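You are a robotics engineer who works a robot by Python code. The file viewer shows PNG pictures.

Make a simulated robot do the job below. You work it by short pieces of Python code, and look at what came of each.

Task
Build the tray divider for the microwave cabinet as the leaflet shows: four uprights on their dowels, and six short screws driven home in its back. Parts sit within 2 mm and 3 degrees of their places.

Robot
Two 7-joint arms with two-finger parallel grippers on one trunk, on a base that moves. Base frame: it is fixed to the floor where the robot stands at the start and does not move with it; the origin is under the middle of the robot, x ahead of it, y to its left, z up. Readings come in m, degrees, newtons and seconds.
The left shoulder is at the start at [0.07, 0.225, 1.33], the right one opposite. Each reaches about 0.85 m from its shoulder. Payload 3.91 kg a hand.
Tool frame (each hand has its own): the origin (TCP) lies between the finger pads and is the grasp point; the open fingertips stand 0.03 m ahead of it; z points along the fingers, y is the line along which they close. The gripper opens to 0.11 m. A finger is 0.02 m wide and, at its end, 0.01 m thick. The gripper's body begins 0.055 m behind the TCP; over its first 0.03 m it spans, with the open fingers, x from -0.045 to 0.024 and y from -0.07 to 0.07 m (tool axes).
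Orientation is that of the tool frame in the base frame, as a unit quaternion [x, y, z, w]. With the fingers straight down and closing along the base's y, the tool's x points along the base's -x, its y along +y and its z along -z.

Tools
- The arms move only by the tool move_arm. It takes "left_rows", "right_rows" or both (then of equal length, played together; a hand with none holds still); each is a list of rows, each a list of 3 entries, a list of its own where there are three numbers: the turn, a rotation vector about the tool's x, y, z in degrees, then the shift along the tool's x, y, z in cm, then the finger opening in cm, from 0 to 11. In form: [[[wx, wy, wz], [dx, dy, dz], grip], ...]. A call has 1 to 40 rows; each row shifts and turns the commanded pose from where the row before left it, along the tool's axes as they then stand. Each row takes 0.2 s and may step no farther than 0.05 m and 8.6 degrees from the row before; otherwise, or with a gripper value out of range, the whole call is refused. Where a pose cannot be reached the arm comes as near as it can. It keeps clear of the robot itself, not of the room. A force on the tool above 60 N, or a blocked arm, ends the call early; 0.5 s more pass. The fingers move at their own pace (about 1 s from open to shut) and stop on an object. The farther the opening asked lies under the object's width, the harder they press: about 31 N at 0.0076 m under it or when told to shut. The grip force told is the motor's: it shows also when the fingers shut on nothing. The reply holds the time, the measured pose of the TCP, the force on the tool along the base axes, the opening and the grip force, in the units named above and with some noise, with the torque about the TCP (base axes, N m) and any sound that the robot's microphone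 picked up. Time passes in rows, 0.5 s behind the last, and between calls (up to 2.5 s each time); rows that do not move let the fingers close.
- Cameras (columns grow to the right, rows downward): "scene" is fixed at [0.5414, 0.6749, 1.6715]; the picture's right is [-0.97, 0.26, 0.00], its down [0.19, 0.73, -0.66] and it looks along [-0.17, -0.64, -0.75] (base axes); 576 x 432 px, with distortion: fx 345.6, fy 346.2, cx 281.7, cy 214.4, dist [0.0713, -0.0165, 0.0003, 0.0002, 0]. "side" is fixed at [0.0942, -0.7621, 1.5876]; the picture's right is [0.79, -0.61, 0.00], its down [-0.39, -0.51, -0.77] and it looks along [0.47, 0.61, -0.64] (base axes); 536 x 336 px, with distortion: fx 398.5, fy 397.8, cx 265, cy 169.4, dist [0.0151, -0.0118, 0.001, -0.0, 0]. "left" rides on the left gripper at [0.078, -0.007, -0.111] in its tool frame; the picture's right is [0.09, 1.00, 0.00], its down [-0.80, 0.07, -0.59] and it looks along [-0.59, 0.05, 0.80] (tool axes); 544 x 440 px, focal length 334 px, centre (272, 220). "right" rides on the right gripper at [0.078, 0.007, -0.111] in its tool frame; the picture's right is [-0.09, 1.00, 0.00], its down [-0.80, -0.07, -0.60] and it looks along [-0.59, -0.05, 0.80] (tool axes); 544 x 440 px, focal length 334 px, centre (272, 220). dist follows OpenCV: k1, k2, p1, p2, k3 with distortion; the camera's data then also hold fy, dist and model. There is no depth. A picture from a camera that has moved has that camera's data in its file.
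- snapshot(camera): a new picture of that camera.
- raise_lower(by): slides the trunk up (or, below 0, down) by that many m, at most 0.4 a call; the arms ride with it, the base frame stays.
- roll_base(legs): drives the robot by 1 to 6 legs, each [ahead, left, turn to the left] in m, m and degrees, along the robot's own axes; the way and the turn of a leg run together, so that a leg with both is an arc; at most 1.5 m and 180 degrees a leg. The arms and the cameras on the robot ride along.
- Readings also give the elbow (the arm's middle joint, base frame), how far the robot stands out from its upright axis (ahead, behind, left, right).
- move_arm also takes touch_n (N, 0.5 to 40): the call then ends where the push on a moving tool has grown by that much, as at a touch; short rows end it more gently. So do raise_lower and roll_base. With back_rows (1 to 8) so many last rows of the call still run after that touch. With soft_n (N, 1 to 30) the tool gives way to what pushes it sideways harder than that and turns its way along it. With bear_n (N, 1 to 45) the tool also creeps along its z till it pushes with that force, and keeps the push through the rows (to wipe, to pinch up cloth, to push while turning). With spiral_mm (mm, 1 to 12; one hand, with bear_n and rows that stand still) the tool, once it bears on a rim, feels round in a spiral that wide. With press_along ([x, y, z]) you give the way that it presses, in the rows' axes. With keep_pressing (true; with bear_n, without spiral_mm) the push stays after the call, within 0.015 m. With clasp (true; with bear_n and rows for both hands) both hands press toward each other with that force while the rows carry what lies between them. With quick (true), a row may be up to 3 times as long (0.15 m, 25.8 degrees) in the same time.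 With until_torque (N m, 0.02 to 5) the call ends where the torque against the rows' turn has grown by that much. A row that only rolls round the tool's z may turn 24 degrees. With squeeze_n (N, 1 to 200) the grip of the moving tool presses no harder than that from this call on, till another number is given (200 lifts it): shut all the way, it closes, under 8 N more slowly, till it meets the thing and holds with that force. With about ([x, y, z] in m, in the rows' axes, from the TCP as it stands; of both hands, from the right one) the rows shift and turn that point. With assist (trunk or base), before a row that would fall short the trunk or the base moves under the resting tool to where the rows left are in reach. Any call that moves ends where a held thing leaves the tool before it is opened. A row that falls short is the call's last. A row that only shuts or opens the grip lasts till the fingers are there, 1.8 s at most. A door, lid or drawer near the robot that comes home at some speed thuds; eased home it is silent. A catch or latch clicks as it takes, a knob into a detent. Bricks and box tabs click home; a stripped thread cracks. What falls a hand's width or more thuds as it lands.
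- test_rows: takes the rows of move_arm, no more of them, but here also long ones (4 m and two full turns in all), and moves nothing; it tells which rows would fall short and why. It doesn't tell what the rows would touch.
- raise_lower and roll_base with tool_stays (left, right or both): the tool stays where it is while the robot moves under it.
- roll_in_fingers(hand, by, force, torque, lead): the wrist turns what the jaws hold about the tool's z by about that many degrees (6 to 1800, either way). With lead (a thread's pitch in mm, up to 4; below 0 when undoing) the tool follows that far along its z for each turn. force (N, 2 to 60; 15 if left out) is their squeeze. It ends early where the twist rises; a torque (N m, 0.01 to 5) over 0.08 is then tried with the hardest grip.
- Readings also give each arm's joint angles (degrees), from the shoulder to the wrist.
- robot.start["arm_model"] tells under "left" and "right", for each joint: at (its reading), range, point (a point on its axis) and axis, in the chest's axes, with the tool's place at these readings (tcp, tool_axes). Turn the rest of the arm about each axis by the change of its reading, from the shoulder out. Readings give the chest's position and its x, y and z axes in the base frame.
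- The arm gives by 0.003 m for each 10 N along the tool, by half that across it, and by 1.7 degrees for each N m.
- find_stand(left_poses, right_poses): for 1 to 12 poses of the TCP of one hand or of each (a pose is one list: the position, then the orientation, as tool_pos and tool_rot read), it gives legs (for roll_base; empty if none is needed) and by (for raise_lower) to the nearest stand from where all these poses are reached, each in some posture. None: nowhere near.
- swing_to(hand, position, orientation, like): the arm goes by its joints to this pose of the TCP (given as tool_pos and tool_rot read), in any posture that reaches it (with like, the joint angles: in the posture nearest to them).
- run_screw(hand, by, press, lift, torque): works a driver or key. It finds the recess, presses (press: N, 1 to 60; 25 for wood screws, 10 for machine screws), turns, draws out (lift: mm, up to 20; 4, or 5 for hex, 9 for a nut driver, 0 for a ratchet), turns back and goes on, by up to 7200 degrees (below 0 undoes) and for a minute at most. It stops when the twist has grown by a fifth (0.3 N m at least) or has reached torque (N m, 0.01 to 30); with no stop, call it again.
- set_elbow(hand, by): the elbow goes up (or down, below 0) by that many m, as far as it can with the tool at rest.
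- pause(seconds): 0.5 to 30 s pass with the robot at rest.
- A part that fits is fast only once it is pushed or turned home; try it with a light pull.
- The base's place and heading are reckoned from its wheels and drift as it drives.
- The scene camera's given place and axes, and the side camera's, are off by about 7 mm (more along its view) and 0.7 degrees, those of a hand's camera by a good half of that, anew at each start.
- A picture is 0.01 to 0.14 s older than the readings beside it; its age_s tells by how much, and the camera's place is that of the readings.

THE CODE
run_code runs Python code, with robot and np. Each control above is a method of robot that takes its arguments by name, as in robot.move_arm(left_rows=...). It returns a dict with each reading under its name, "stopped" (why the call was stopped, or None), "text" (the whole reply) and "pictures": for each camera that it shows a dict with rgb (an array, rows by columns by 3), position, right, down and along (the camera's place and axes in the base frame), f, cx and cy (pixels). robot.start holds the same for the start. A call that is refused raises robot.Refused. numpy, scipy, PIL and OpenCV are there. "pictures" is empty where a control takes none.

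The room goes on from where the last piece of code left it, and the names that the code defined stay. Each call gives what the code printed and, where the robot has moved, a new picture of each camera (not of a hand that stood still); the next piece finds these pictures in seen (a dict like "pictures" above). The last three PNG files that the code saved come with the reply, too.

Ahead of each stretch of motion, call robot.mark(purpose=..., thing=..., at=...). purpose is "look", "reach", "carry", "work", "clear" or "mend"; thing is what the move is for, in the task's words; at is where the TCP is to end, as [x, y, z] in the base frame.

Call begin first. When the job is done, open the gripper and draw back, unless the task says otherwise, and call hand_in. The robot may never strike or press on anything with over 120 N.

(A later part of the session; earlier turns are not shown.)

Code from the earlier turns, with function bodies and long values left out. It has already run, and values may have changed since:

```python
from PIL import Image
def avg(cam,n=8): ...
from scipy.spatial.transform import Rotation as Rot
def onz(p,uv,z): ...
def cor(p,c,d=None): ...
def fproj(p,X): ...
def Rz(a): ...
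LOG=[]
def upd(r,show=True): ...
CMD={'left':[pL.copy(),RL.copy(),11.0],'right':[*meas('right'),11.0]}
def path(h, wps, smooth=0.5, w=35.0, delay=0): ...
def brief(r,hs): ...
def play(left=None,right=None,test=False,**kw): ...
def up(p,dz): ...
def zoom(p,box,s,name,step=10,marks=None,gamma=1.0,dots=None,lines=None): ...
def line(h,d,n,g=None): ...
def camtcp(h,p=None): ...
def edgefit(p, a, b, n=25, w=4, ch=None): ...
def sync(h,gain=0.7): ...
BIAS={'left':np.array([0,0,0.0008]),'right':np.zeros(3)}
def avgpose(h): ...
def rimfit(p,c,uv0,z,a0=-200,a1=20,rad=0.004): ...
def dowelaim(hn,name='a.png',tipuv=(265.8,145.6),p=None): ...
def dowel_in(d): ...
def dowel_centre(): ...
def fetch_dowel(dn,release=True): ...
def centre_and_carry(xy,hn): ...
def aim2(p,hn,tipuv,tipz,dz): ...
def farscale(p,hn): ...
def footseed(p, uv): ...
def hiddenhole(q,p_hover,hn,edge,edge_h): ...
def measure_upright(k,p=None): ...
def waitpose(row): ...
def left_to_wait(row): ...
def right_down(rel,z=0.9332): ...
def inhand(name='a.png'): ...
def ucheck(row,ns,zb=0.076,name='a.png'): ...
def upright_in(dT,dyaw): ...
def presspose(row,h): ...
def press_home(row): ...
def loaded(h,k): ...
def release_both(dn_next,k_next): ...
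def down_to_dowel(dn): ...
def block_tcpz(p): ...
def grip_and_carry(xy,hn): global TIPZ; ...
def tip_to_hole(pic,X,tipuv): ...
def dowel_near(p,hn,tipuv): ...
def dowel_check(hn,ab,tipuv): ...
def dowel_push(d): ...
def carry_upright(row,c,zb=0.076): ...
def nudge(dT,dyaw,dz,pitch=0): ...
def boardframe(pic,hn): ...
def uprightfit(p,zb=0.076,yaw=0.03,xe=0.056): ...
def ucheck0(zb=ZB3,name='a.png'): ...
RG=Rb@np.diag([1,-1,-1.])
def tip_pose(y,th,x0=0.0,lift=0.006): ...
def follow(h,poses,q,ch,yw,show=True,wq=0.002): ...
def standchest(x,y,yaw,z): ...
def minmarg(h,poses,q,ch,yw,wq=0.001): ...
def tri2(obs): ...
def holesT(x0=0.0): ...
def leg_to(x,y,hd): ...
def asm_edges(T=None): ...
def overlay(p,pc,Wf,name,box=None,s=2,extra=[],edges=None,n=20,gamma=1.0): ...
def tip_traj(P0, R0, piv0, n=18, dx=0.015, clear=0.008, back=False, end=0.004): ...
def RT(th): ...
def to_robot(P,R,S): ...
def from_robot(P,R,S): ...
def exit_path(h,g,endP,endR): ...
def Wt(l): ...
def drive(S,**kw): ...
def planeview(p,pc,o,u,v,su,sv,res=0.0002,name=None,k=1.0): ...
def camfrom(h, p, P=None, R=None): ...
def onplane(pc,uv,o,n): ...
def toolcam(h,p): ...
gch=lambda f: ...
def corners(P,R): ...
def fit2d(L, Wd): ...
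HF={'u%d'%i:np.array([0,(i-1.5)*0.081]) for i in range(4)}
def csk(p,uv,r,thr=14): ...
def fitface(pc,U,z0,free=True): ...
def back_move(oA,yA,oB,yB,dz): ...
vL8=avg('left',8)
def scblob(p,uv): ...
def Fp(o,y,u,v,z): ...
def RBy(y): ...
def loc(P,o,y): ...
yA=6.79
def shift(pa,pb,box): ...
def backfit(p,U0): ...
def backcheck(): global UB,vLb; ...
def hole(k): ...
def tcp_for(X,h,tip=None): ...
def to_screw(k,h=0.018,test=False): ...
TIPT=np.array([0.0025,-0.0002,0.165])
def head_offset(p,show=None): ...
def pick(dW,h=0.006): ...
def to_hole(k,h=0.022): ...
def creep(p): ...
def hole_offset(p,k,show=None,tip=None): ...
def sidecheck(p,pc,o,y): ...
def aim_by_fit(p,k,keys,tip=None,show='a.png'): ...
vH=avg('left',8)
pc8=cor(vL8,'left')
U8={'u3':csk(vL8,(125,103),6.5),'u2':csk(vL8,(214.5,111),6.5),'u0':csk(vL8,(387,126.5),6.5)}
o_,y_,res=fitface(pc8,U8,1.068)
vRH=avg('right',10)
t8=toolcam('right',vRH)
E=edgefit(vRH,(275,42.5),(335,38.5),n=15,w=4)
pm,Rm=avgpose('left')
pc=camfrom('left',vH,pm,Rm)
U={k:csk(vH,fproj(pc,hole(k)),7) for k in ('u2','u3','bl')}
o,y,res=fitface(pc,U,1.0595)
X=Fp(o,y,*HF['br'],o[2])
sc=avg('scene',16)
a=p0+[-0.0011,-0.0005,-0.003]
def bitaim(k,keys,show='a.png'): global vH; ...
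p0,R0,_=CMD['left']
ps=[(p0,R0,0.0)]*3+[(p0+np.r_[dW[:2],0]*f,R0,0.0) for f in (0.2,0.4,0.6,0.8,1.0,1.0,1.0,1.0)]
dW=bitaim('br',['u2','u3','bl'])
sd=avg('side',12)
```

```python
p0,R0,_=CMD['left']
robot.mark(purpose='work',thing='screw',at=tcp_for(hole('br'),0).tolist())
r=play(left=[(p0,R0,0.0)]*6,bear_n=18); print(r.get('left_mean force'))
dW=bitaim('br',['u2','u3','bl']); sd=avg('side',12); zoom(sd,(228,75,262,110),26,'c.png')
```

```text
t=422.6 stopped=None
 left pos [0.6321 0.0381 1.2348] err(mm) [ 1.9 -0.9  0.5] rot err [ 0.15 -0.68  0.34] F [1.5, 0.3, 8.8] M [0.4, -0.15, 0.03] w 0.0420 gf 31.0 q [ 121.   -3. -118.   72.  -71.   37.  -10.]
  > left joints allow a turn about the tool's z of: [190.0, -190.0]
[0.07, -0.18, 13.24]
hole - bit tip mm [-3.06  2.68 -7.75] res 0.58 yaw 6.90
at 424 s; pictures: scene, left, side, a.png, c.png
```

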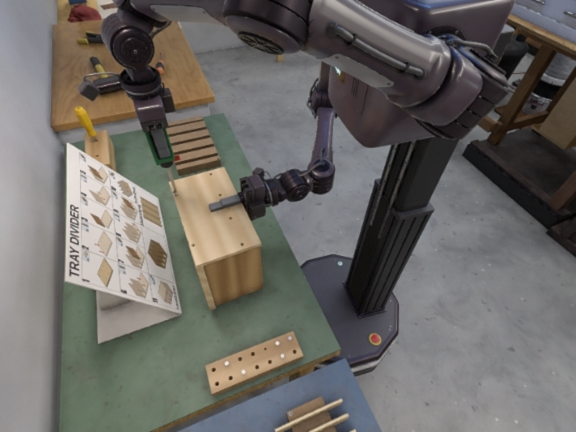

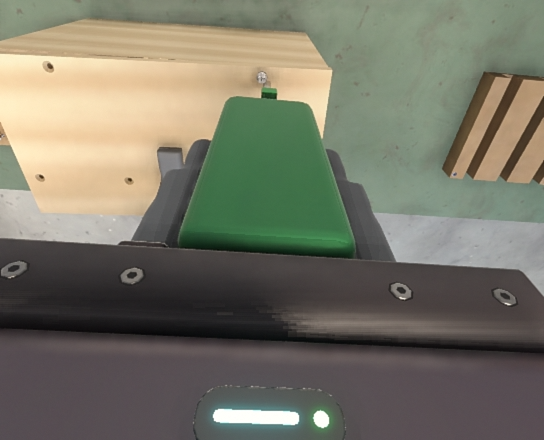

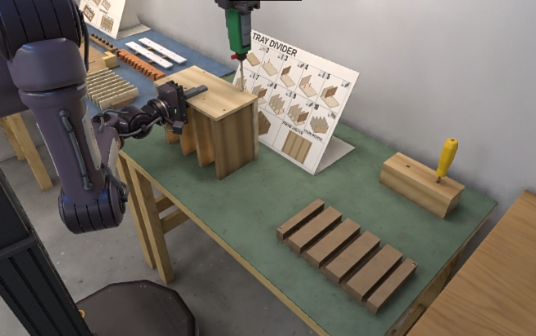

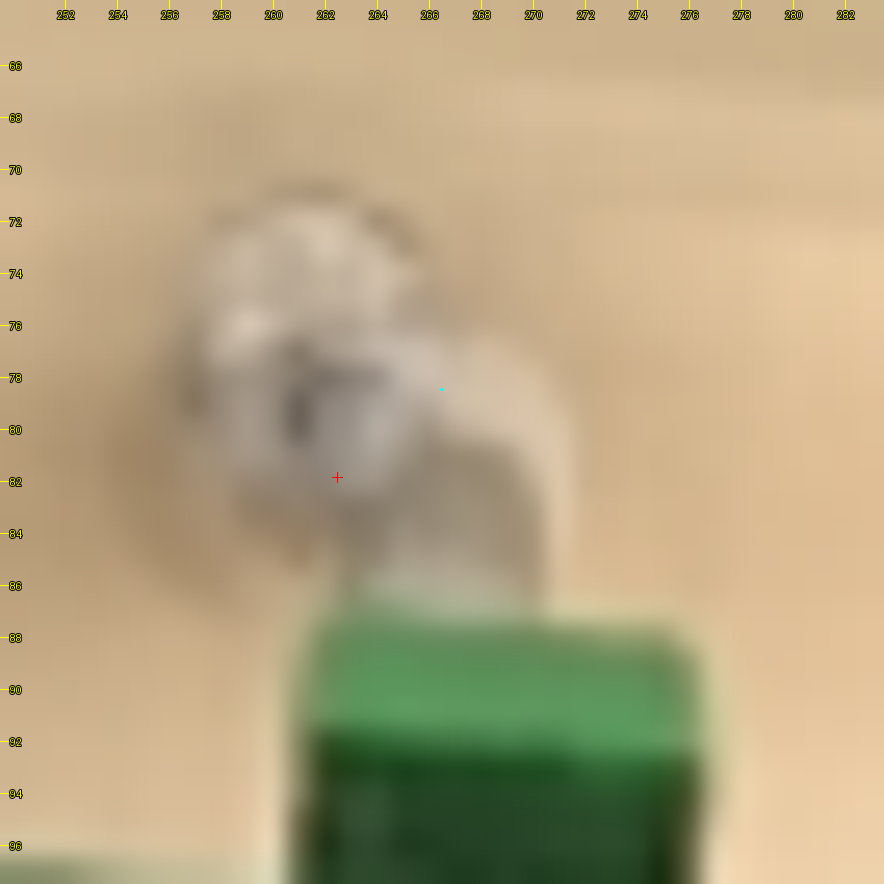

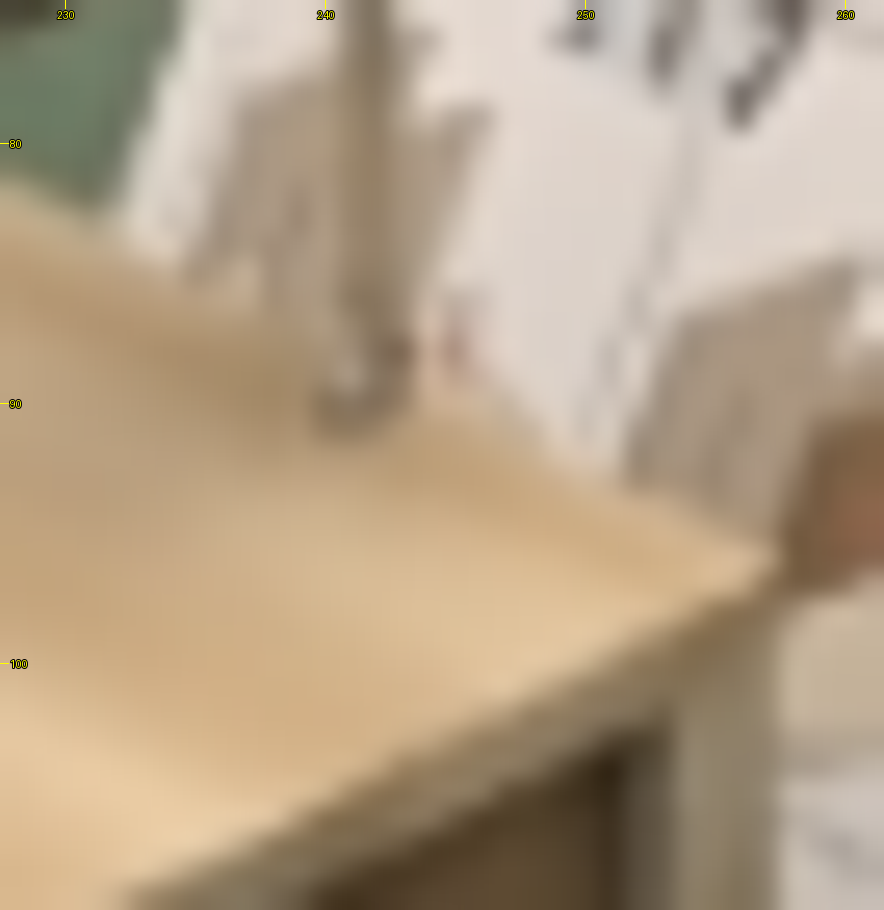

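```python
vH=avg('left',6); sd=avg('side',10); vRH=avg('right',6)
print('creep',creep(vRH)); print(camtcp('left')-BIAS['left'],camtcp('right')-BIAS['right'])
zoom(vH,(245,62,285,100),24,'a.png',step=2); zoom(sd,(228,75,262,110),26,'c.png'); zoom(vH,(0,10,345,100),4.5,'b.png',step=20)
```

```text
creep [np.float64(-0.56), np.float64(1.65), np.float64(1.86)]
[0.631  0.0364 1.2254] [0.5343 0.1051 1.0545]
at 424 s; pictures: a.png, c.png, b.png
```

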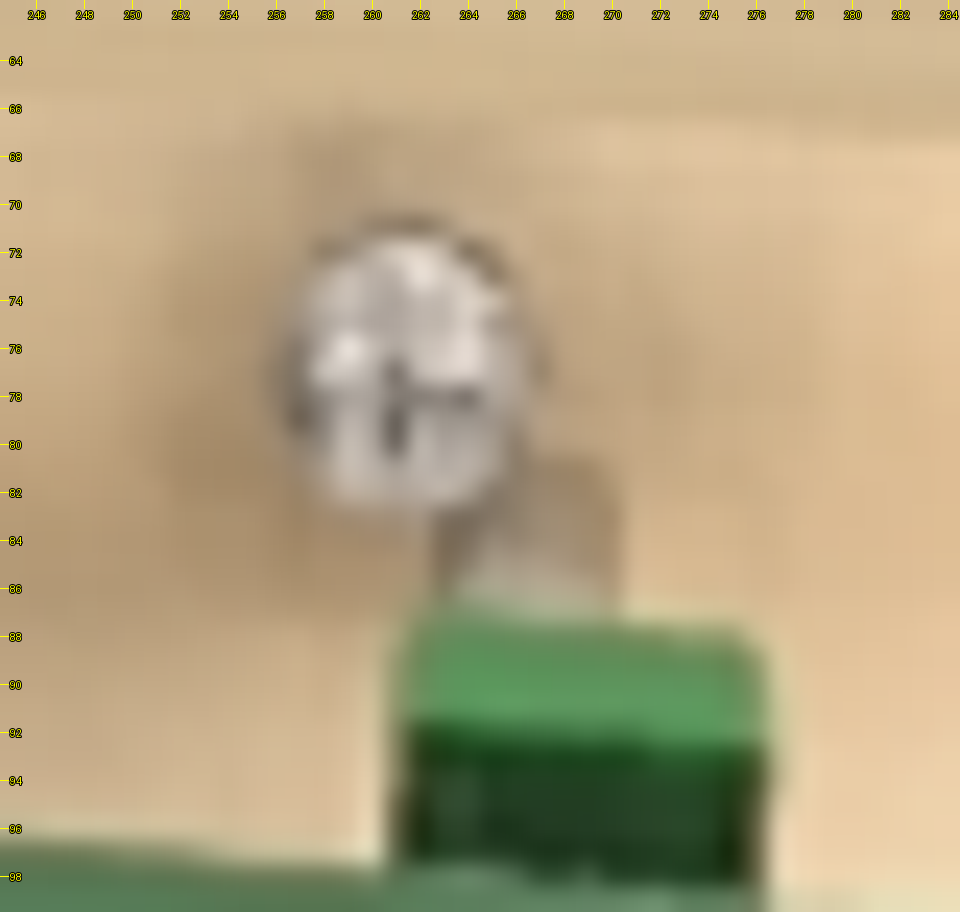

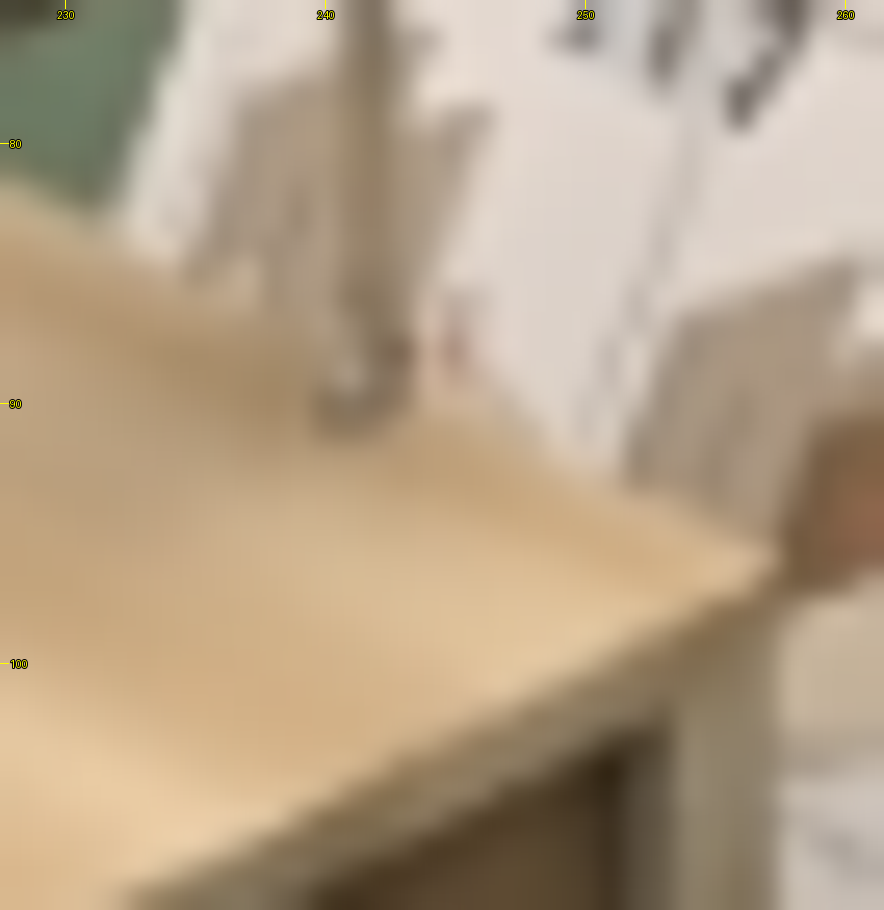

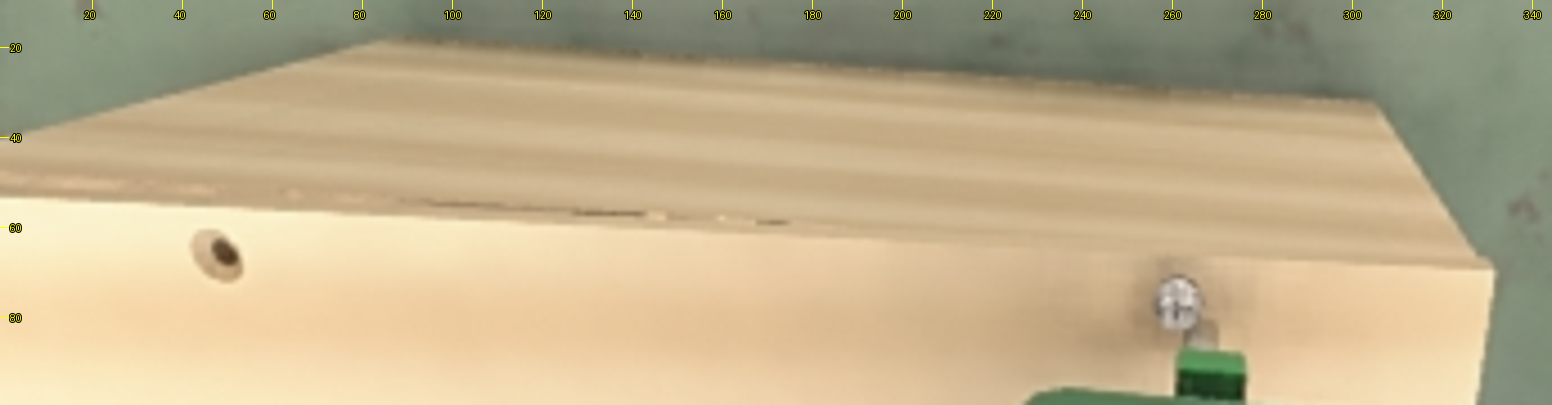

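```python
vHa=vH; pa=camtcp('left')-BIAS['left']
sc=avg('scene',12); zoom(sc,(160,175,190,205),30,'b.png')
CMD['left'][0]=pa.copy(); CMD['left'][1]=RG
robot.mark(purpose='mend',thing='screw',at=up(pa,0.022).tolist())
r=play(left=line('left',[0,0,0.024],4)); sync('left',1.0)
vH=avg('left',10); sd=avg('side',12); sc=avg('scene',12)
zoom(vH,(245,55,285,93),24,'a.png',step=2); a=np.array(zoom(sd,(228,75,258,105),25,None)); b=np.array(zoom(sc,(160,175,190,205),25,None)); Image.fromarray(np.hstack([a,b])).save('c.png')
```

```text
t=425.5 stopped=None
 left pos [0.6301 0.0391 1.2521] err(mm) [-0.9  2.7  2.7] rot err [ 0.    0.   -0.06] F [-0.1, 0.3, -2.8] M [0.02, -0.03, -0.03] w 0.0420 gf 31.0 q [ 123.   -4. -119.   72.  -71.   41.  -11.]
  > left joints allow a turn about the tool's z of: [190.0, -190.0]
at 426 s; pictures: scene, left, side, b.png, a.png, c.png
```

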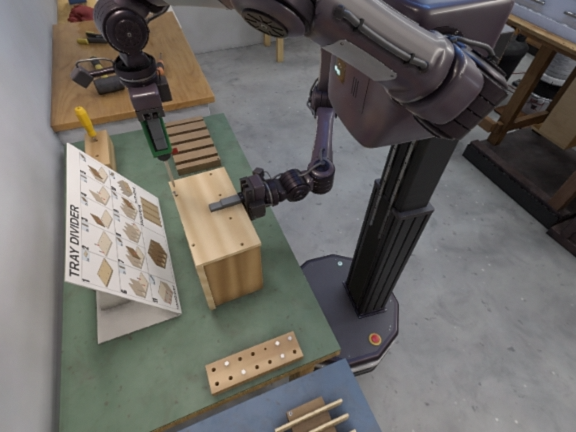

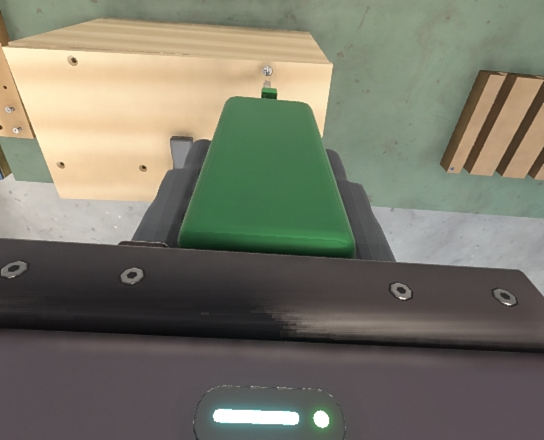

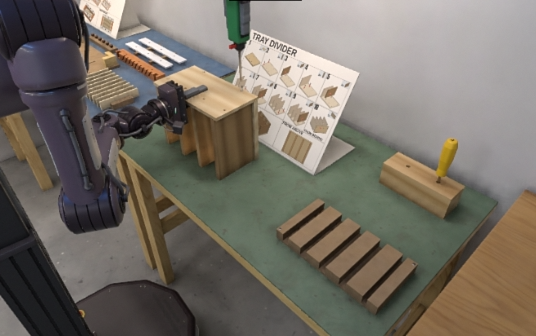

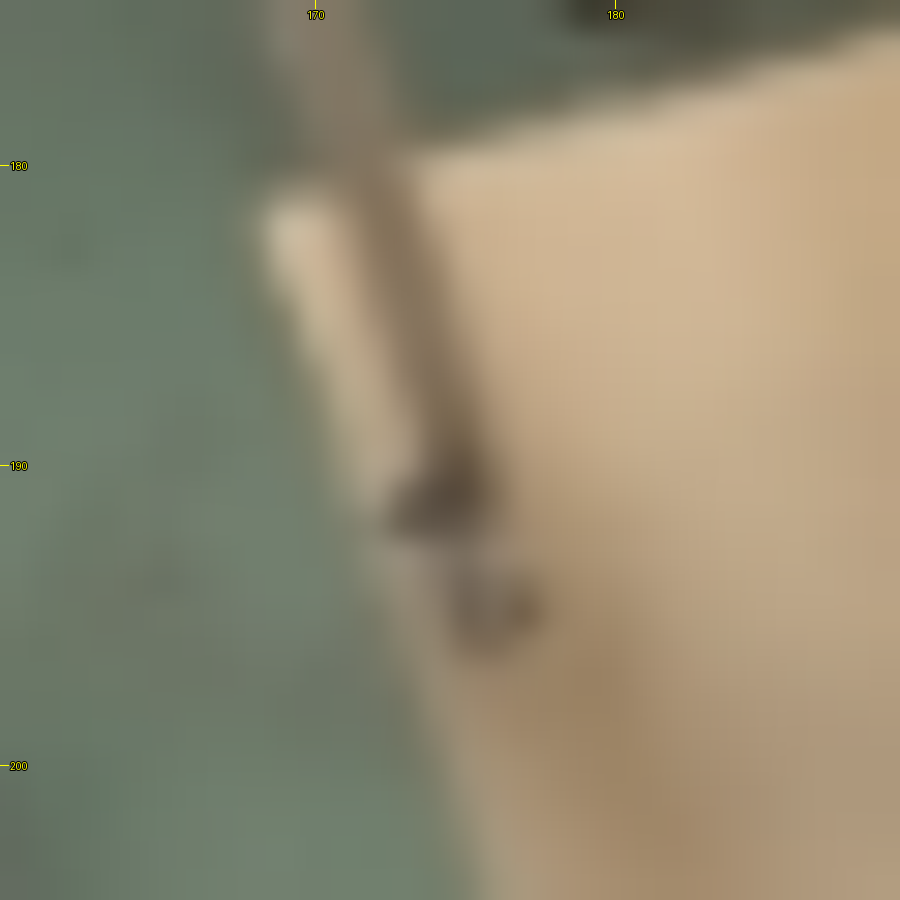

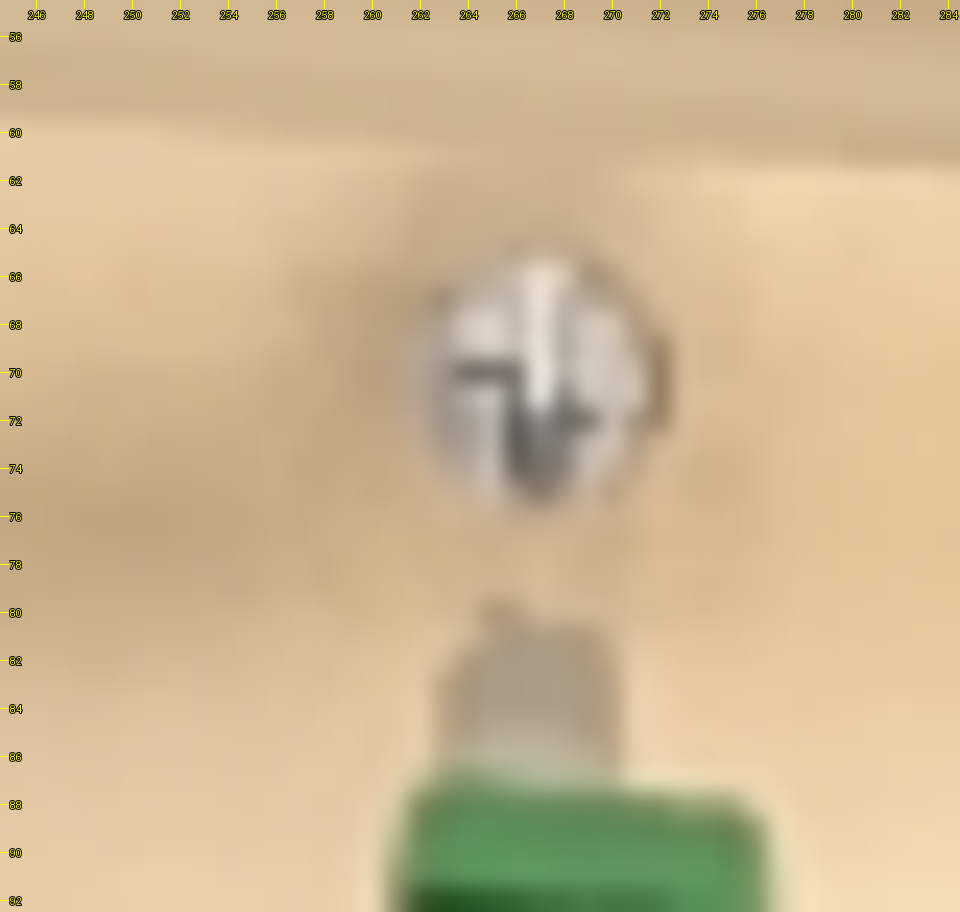

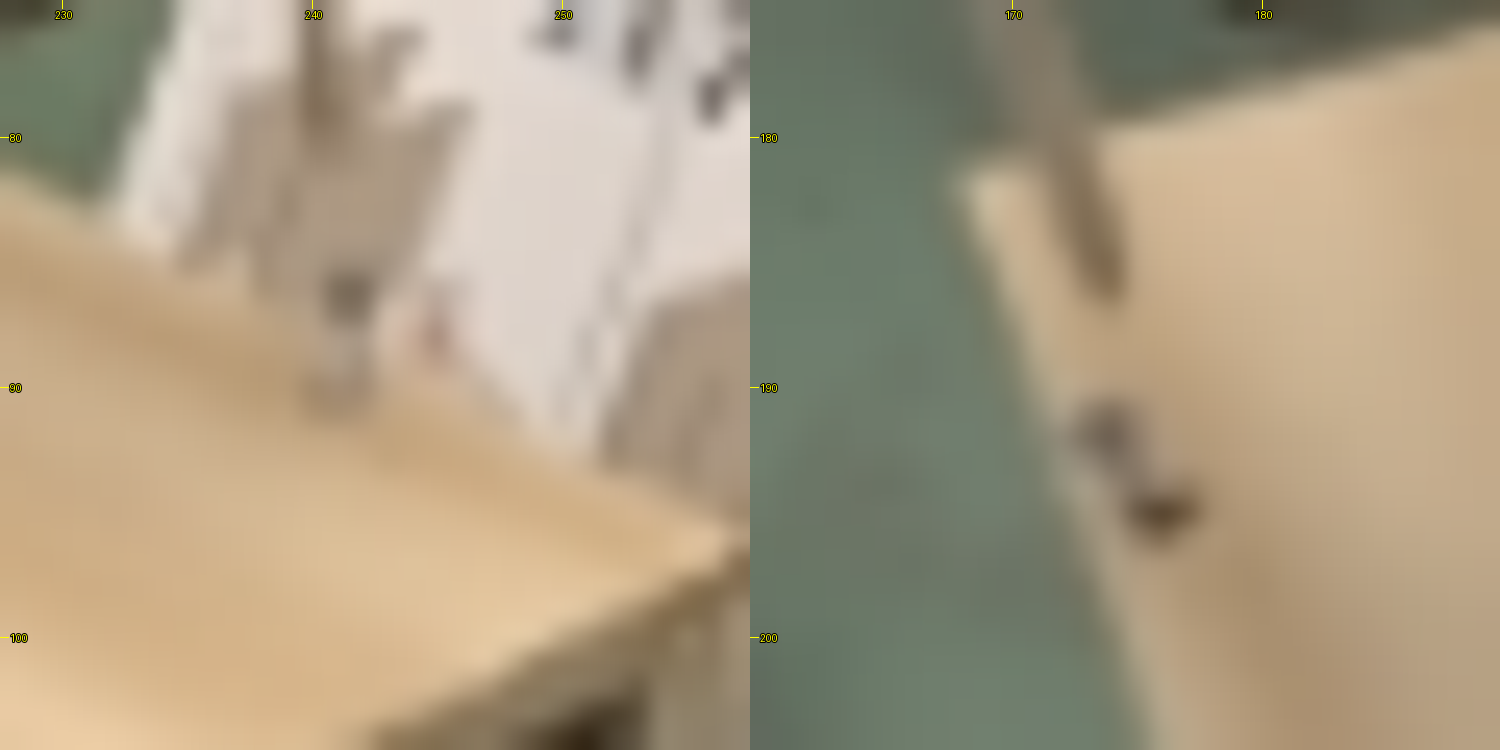

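```python
pm,Rm=avgpose('left'); t_=toolcam('left',vH); X=onz(t_,(267.1,70.6),pm[2]-1.0705); dW=Rm@(X-TIPT); print(dW*1000)
P=CMD['left'][0]+dW+[0,0,0.005]
robot.mark(purpose='mend',thing='screw',at=up(P,0.013).tolist())
r=play(left=line('left',P-CMD['left'][0],2))
vH=avg('left',6); zoom(vH,(245,60,285,98),20,'a.png',step=2,dots=[fproj(t_,np.r_[TIPT[:2],avgpose('left')[0][2]-1.0705])])
```

```text
[  3.7856   0.2315 -17.1864]
t=426.3 stopped=None
 left pos [0.635  0.0394 1.2393] err(mm) [ 0.9 -0.5 -1.2] rot err [ 0.    0.05 -0.  ] F [1.0, 0.3, -3.2] M [0.0, 0.02, 0.0] w 0.0420 gf 30.9 q [ 122.   -4. -120.   71.  -70.   40.  -11.]
  > left joints allow a turn about the tool's z of: [190.0, -190.0]
at 426 s; pictures: scene, left, side, a.png
```

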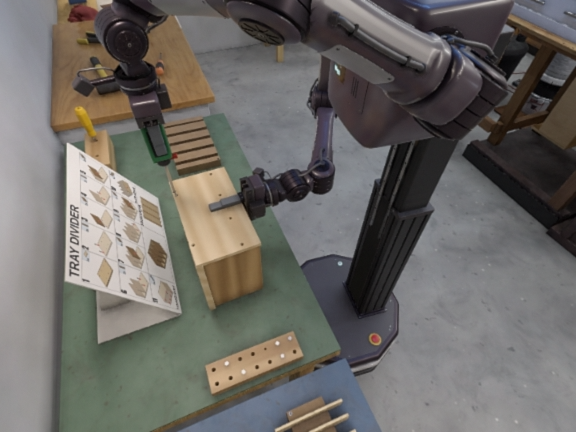

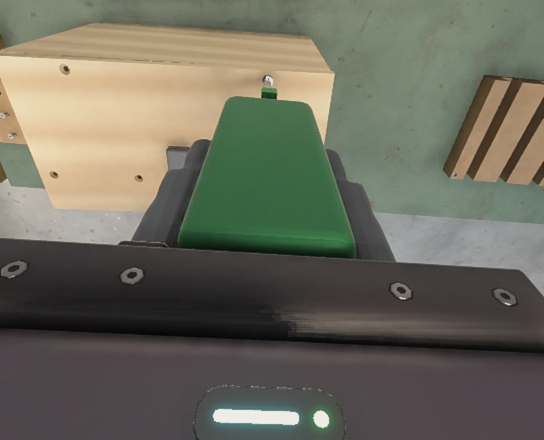

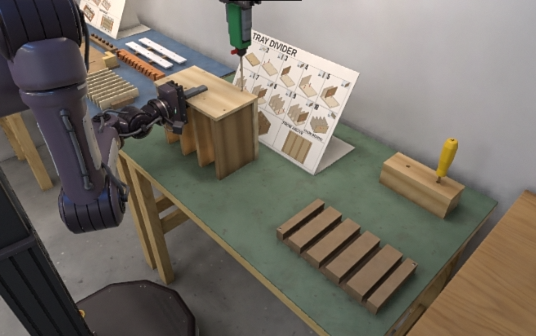

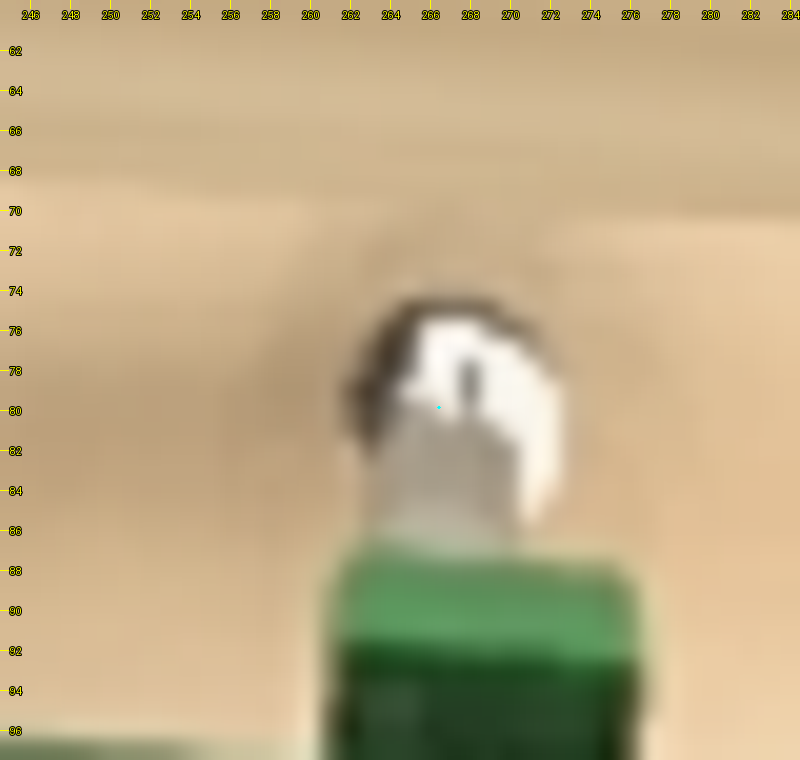

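```python
r=play(left=line('left',RG@[-0.0003,0.0012,0],1))
r=upd(robot.run_screw(hand='left',by=360,press=6,lift=20),False); brief(r,['left','right']); CMD['left'][:2]=avgpose('left')
vH=avg('left',8); sd=avg('side',10); sc=avg('scene',10); zoom(vH,(245,55,285,98),20,'a.png',step=2)
a=np.array(zoom(sd,(228,70,258,100),25,None)); b=np.array(zoom(sc,(160,172,190,202),25,None)); Image.fromarray(np.hstack([a,b])).save('c.png')
```

```text
t=426.6 stopped=None
 left pos [0.6352 0.0391 1.2382] err(mm) [ 1.3  0.5 -2.3] rot err [ 0.    0.05 -0.  ] F [-0.3, -0.5, -2.9] M [0.0, 0.03, 0.02] w 0.0420 gf 30.8 q [ 122.   -4. -120.   71.  -70.   40.  -11.]
  > left joints allow a turn about the tool's z of: [190.0, -190.0]
Traceback (most recent call last):
  File "code166", line 2, in <module>
    r=upd(robot.run_screw(hand='left',by=360,press=6,lift=20),False); brief(r,['left','right']); CMD['left'][:2]=avgpose('left')
          ~~~~~~~~~~~~~~~^^^^^^^^^^^^^^^^^^^^^^^^^^^^^^^^^^^^
Refused: the controller broke the call off; the robot may have moved
at 493 s; pictures: scene, left, side
```

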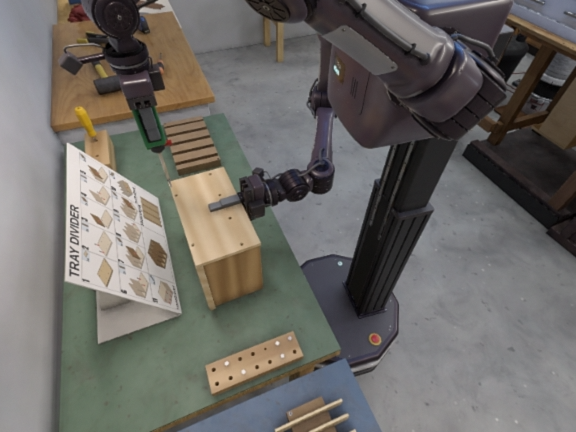

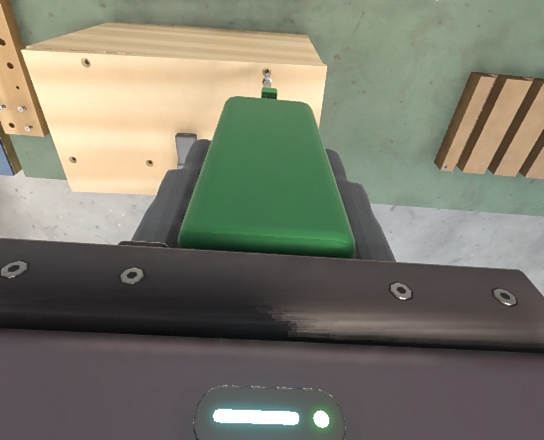

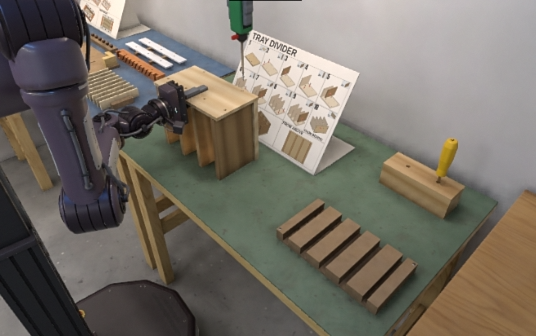

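```python
r=upd(robot.pause(seconds=0.5),False); CMD['left'][:2]=avgpose('left'); brief(r,['left','right']); print([ (k,r[k]) for k in r if 'pressing' in k or 'mean' in k])
print('tilt',np.degrees(Rot.from_matrix(CMD['left'][1]@RG.T).as_rotvec()))
vH=avg('left',8); sd=avg('side',10); sc=avg('scene',10); zoom(vH,(245,55,285,98),20,'a.png',step=2)
a=np.array(zoom(sd,(228,65,258,100),25,None)); b=np.array(zoom(sc,(160,167,190,202),25,None)); Image.fromarray(np.hstack([a,b])).save('c.png'); print(creep(avg('right',6)))
```

```text
t=493.7 stopped=None
 left pos [0.6376 0.0383 1.2741] err(mm) [-0.2  0.2 -0.7] rot err [ 0.06 -0.05  0.01] F [-0.1, 0.0, -3.4] M [0.01, 0.02, -0.05] w 0.0420 gf 30.6 q [ 126.   -6. -122.   68.  -72.   46.  -13.]
 right pos [0.5349 0.1053 1.0555] err(mm) [ 1.5 -0.8  1.2] rot err [-0.05 -0.06 -0.06] F [0.4, -0.6, -1.4] M [-0.07, 0.12, 0.03] w 0.0090 gf 31.3 q [ -5.  11. -66.  97.  59.   3. -86.]
[('left_mean force', [-0.26, 0.12, -3.16]), ('right_mean force', [0.38, -0.08, -0.77])]
tilt [ 0.5167  0.0759 -0.073 ]
[np.float64(1.02), np.float64(2.18), np.float64(4.26)]
at 494 s; pictures: scene, side, a.png, c.png
```

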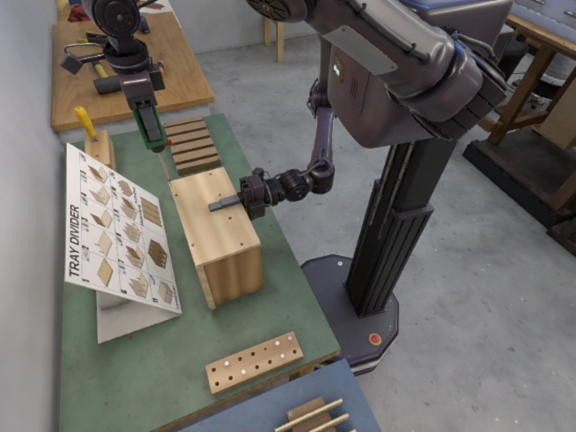

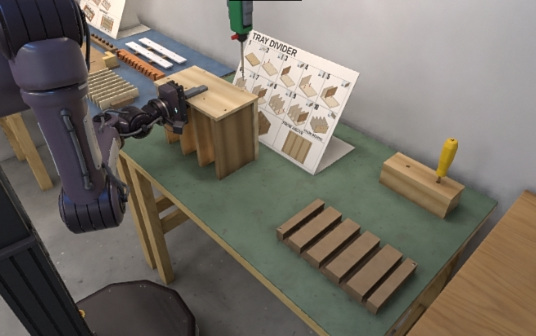

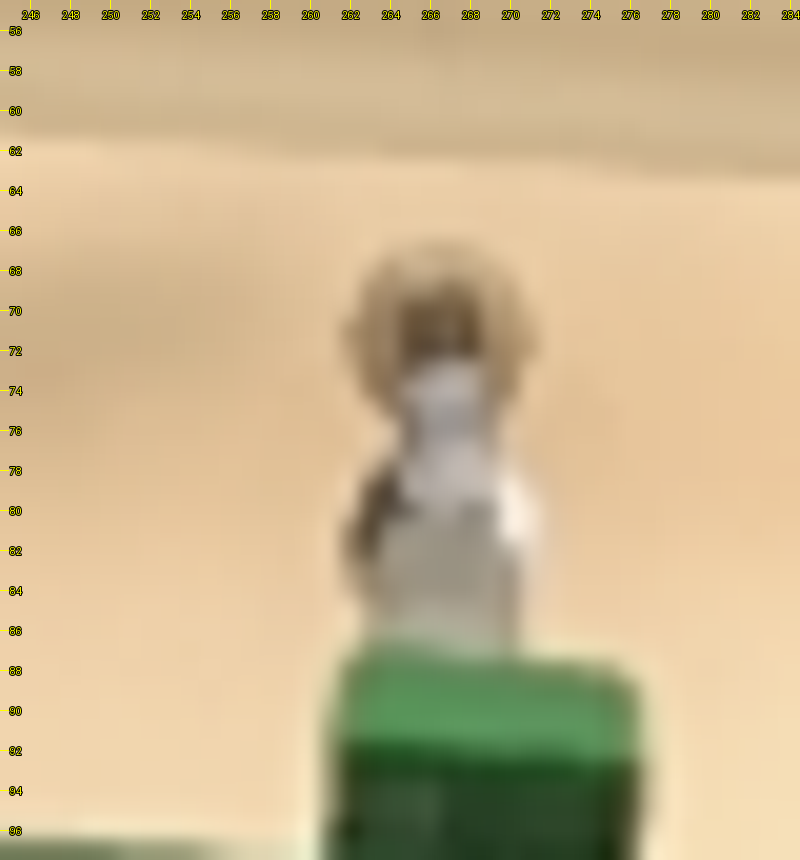

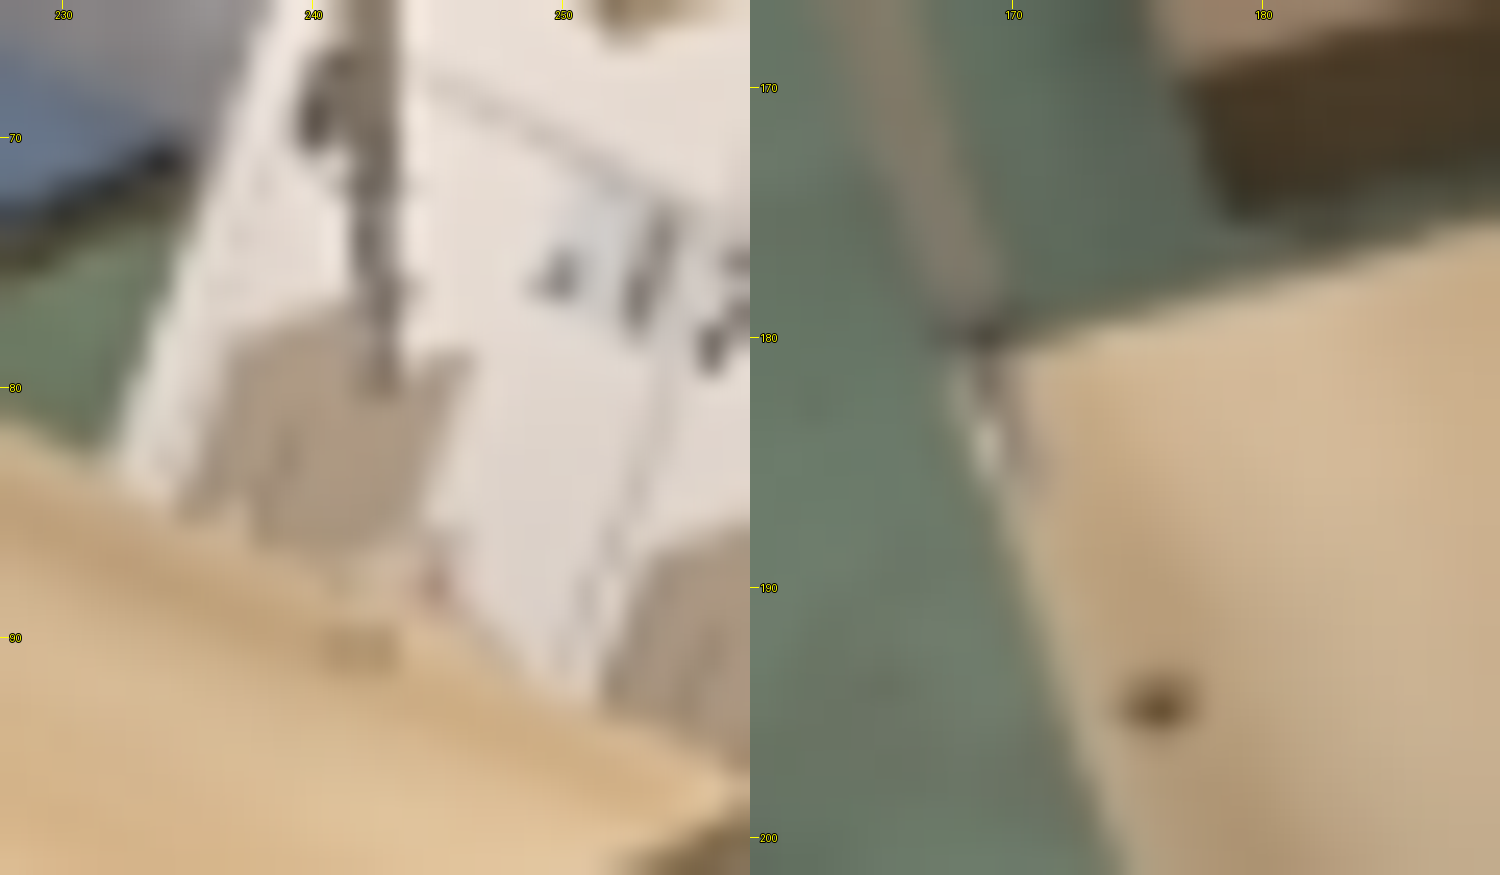

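```python
P=np.array([0.586,0.062,1.272])
robot.mark(purpose='look',thing='pilot hole under the back',at=P.tolist())
r=play(left=path('left',[(P,RG,0.0,0.07)],smooth=0.5))
vH=avg('left',24); vRH=avg('right',16)
pm,Rm=avgpose('left'); pc=camfrom('left',vH,pm,Rm); g=fproj(pc,hole('br')); print(g,pc['position'])
gx,gy=int(g[0]),int(g[1]); zoom(vH,(gx-12,max(gy-12,0),gx+12,gy+12),36,'a.png',step=2,gamma=0.7); zoom(vRH,(90,0,230,90),9,'b.png'); zoom(vH,(60,0,400,60),4.5,'c.png',step=20)
```

```text
t=495.7 stopped=None
 left pos [0.5856 0.0623 1.2712] err(mm) [-0.4  0.3 -0.8] rot err [-0.01  0.11 -0.06] F [-0.6, 0.2, -2.8] M [-0.03, -0.02, -0.06] w 0.0420 gf 30.7 q [ 129.    5. -116.   87.  -70.   40.   -4.]
  > left joints allow a turn about the tool's z of: [200.0, -180.0]
[304.5944  16.4516] [0.6568 0.071  1.3791]
at 496 s; pictures: scene, left, side, a.png, b.png, c.png
```

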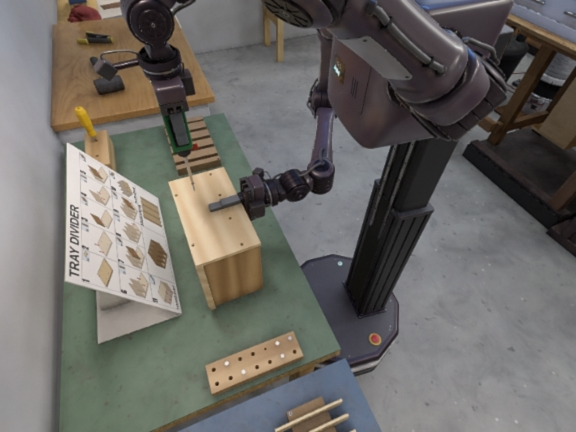

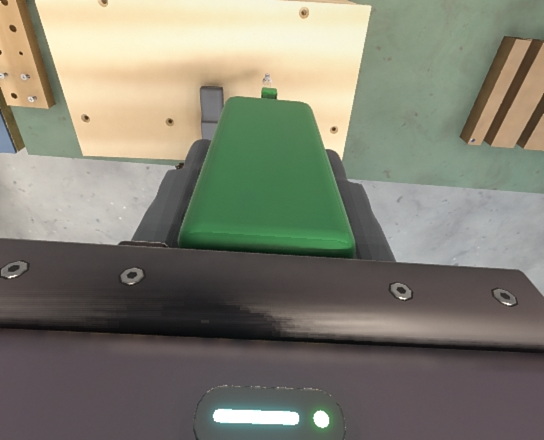

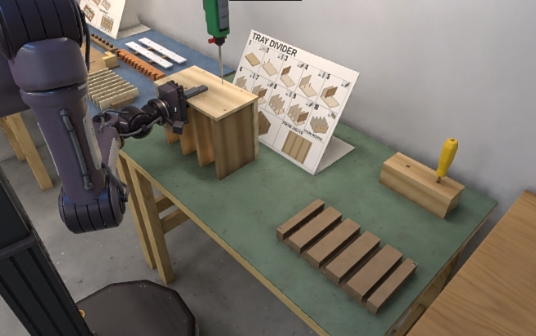

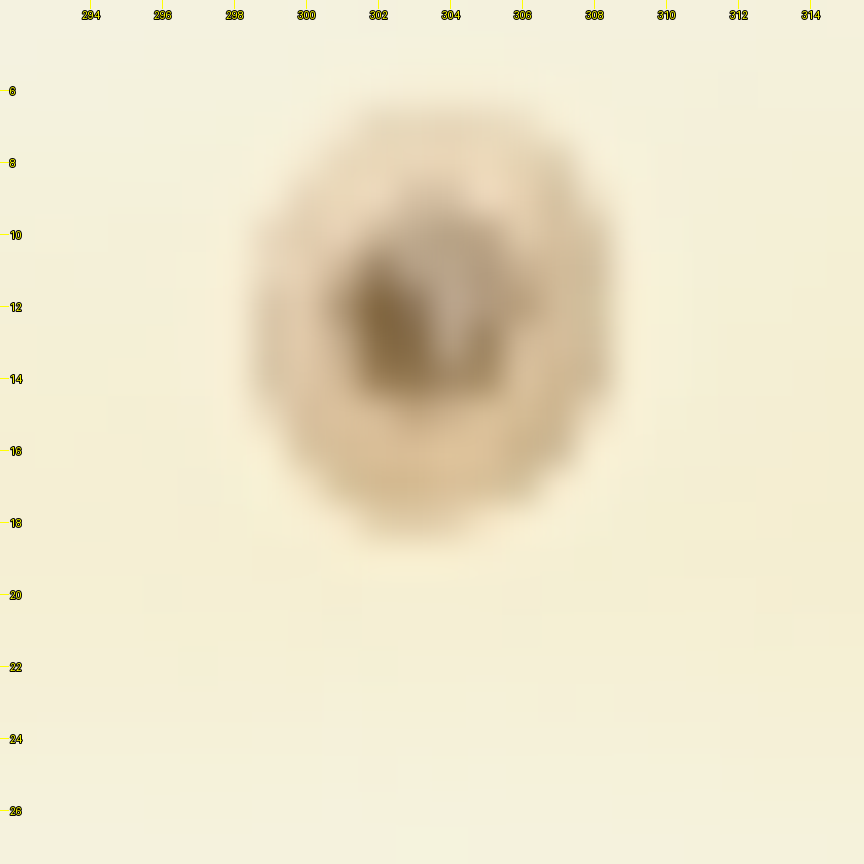

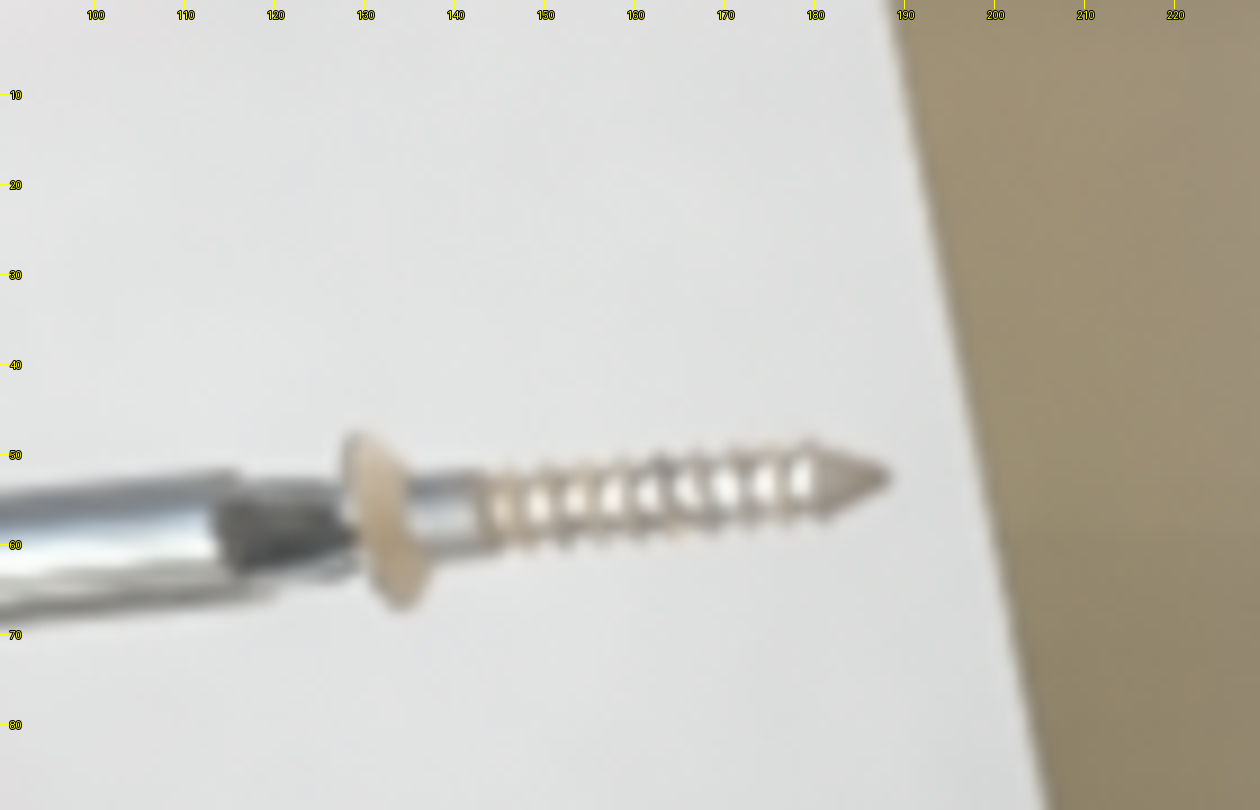

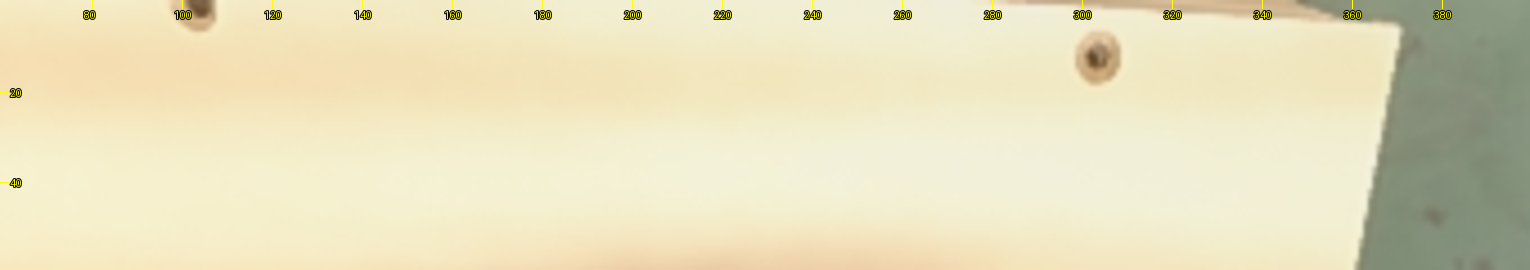

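```python
def through(name='a.png'):
    global vH
    vH=avg('left',20); u=csk(vH,(303.5,12.4),7.2); u=csk(vH,u,7.2); gx,gy=int(round(u[0])),int(round(u[1]))
    zoom(vH,(gx-9,max(gy-9,0),gx+10,gy+10),40,name,step=2,gamma=0.7,marks=[u+[-0.85,-0.85]]); print('countersink',u,'creep',np.round(creep(avg('right',6)),2))
CMD['right'][0]=avgpose('right')[0]
robot.mark(purpose='mend',thing='back panel',at=CMD['right'][0].tolist())
r=play(right=line('right',Rz(yA)@[-0.0006,0.0011,0],2)); through()
```

```text
t=496.2 stopped=None
 right pos [0.5345 0.1065 1.056 ] err(mm) [0.9 0.8 1.6] rot err [-0.05 -0.18 -0.05] F [-0.3, -0.2, 0.2] M [-0.11, 0.14, 0.1] w 0.0090 gf 30.7 q [ -5.  11. -66.  97.  59.   3. -86.]
  > right joints allow a turn about the tool's z of: [170.0, -90.0]
countersink [302.4601  12.3194] creep [-1.32  0.48  1.04]
at 496 s; pictures: scene, side, a.png
```

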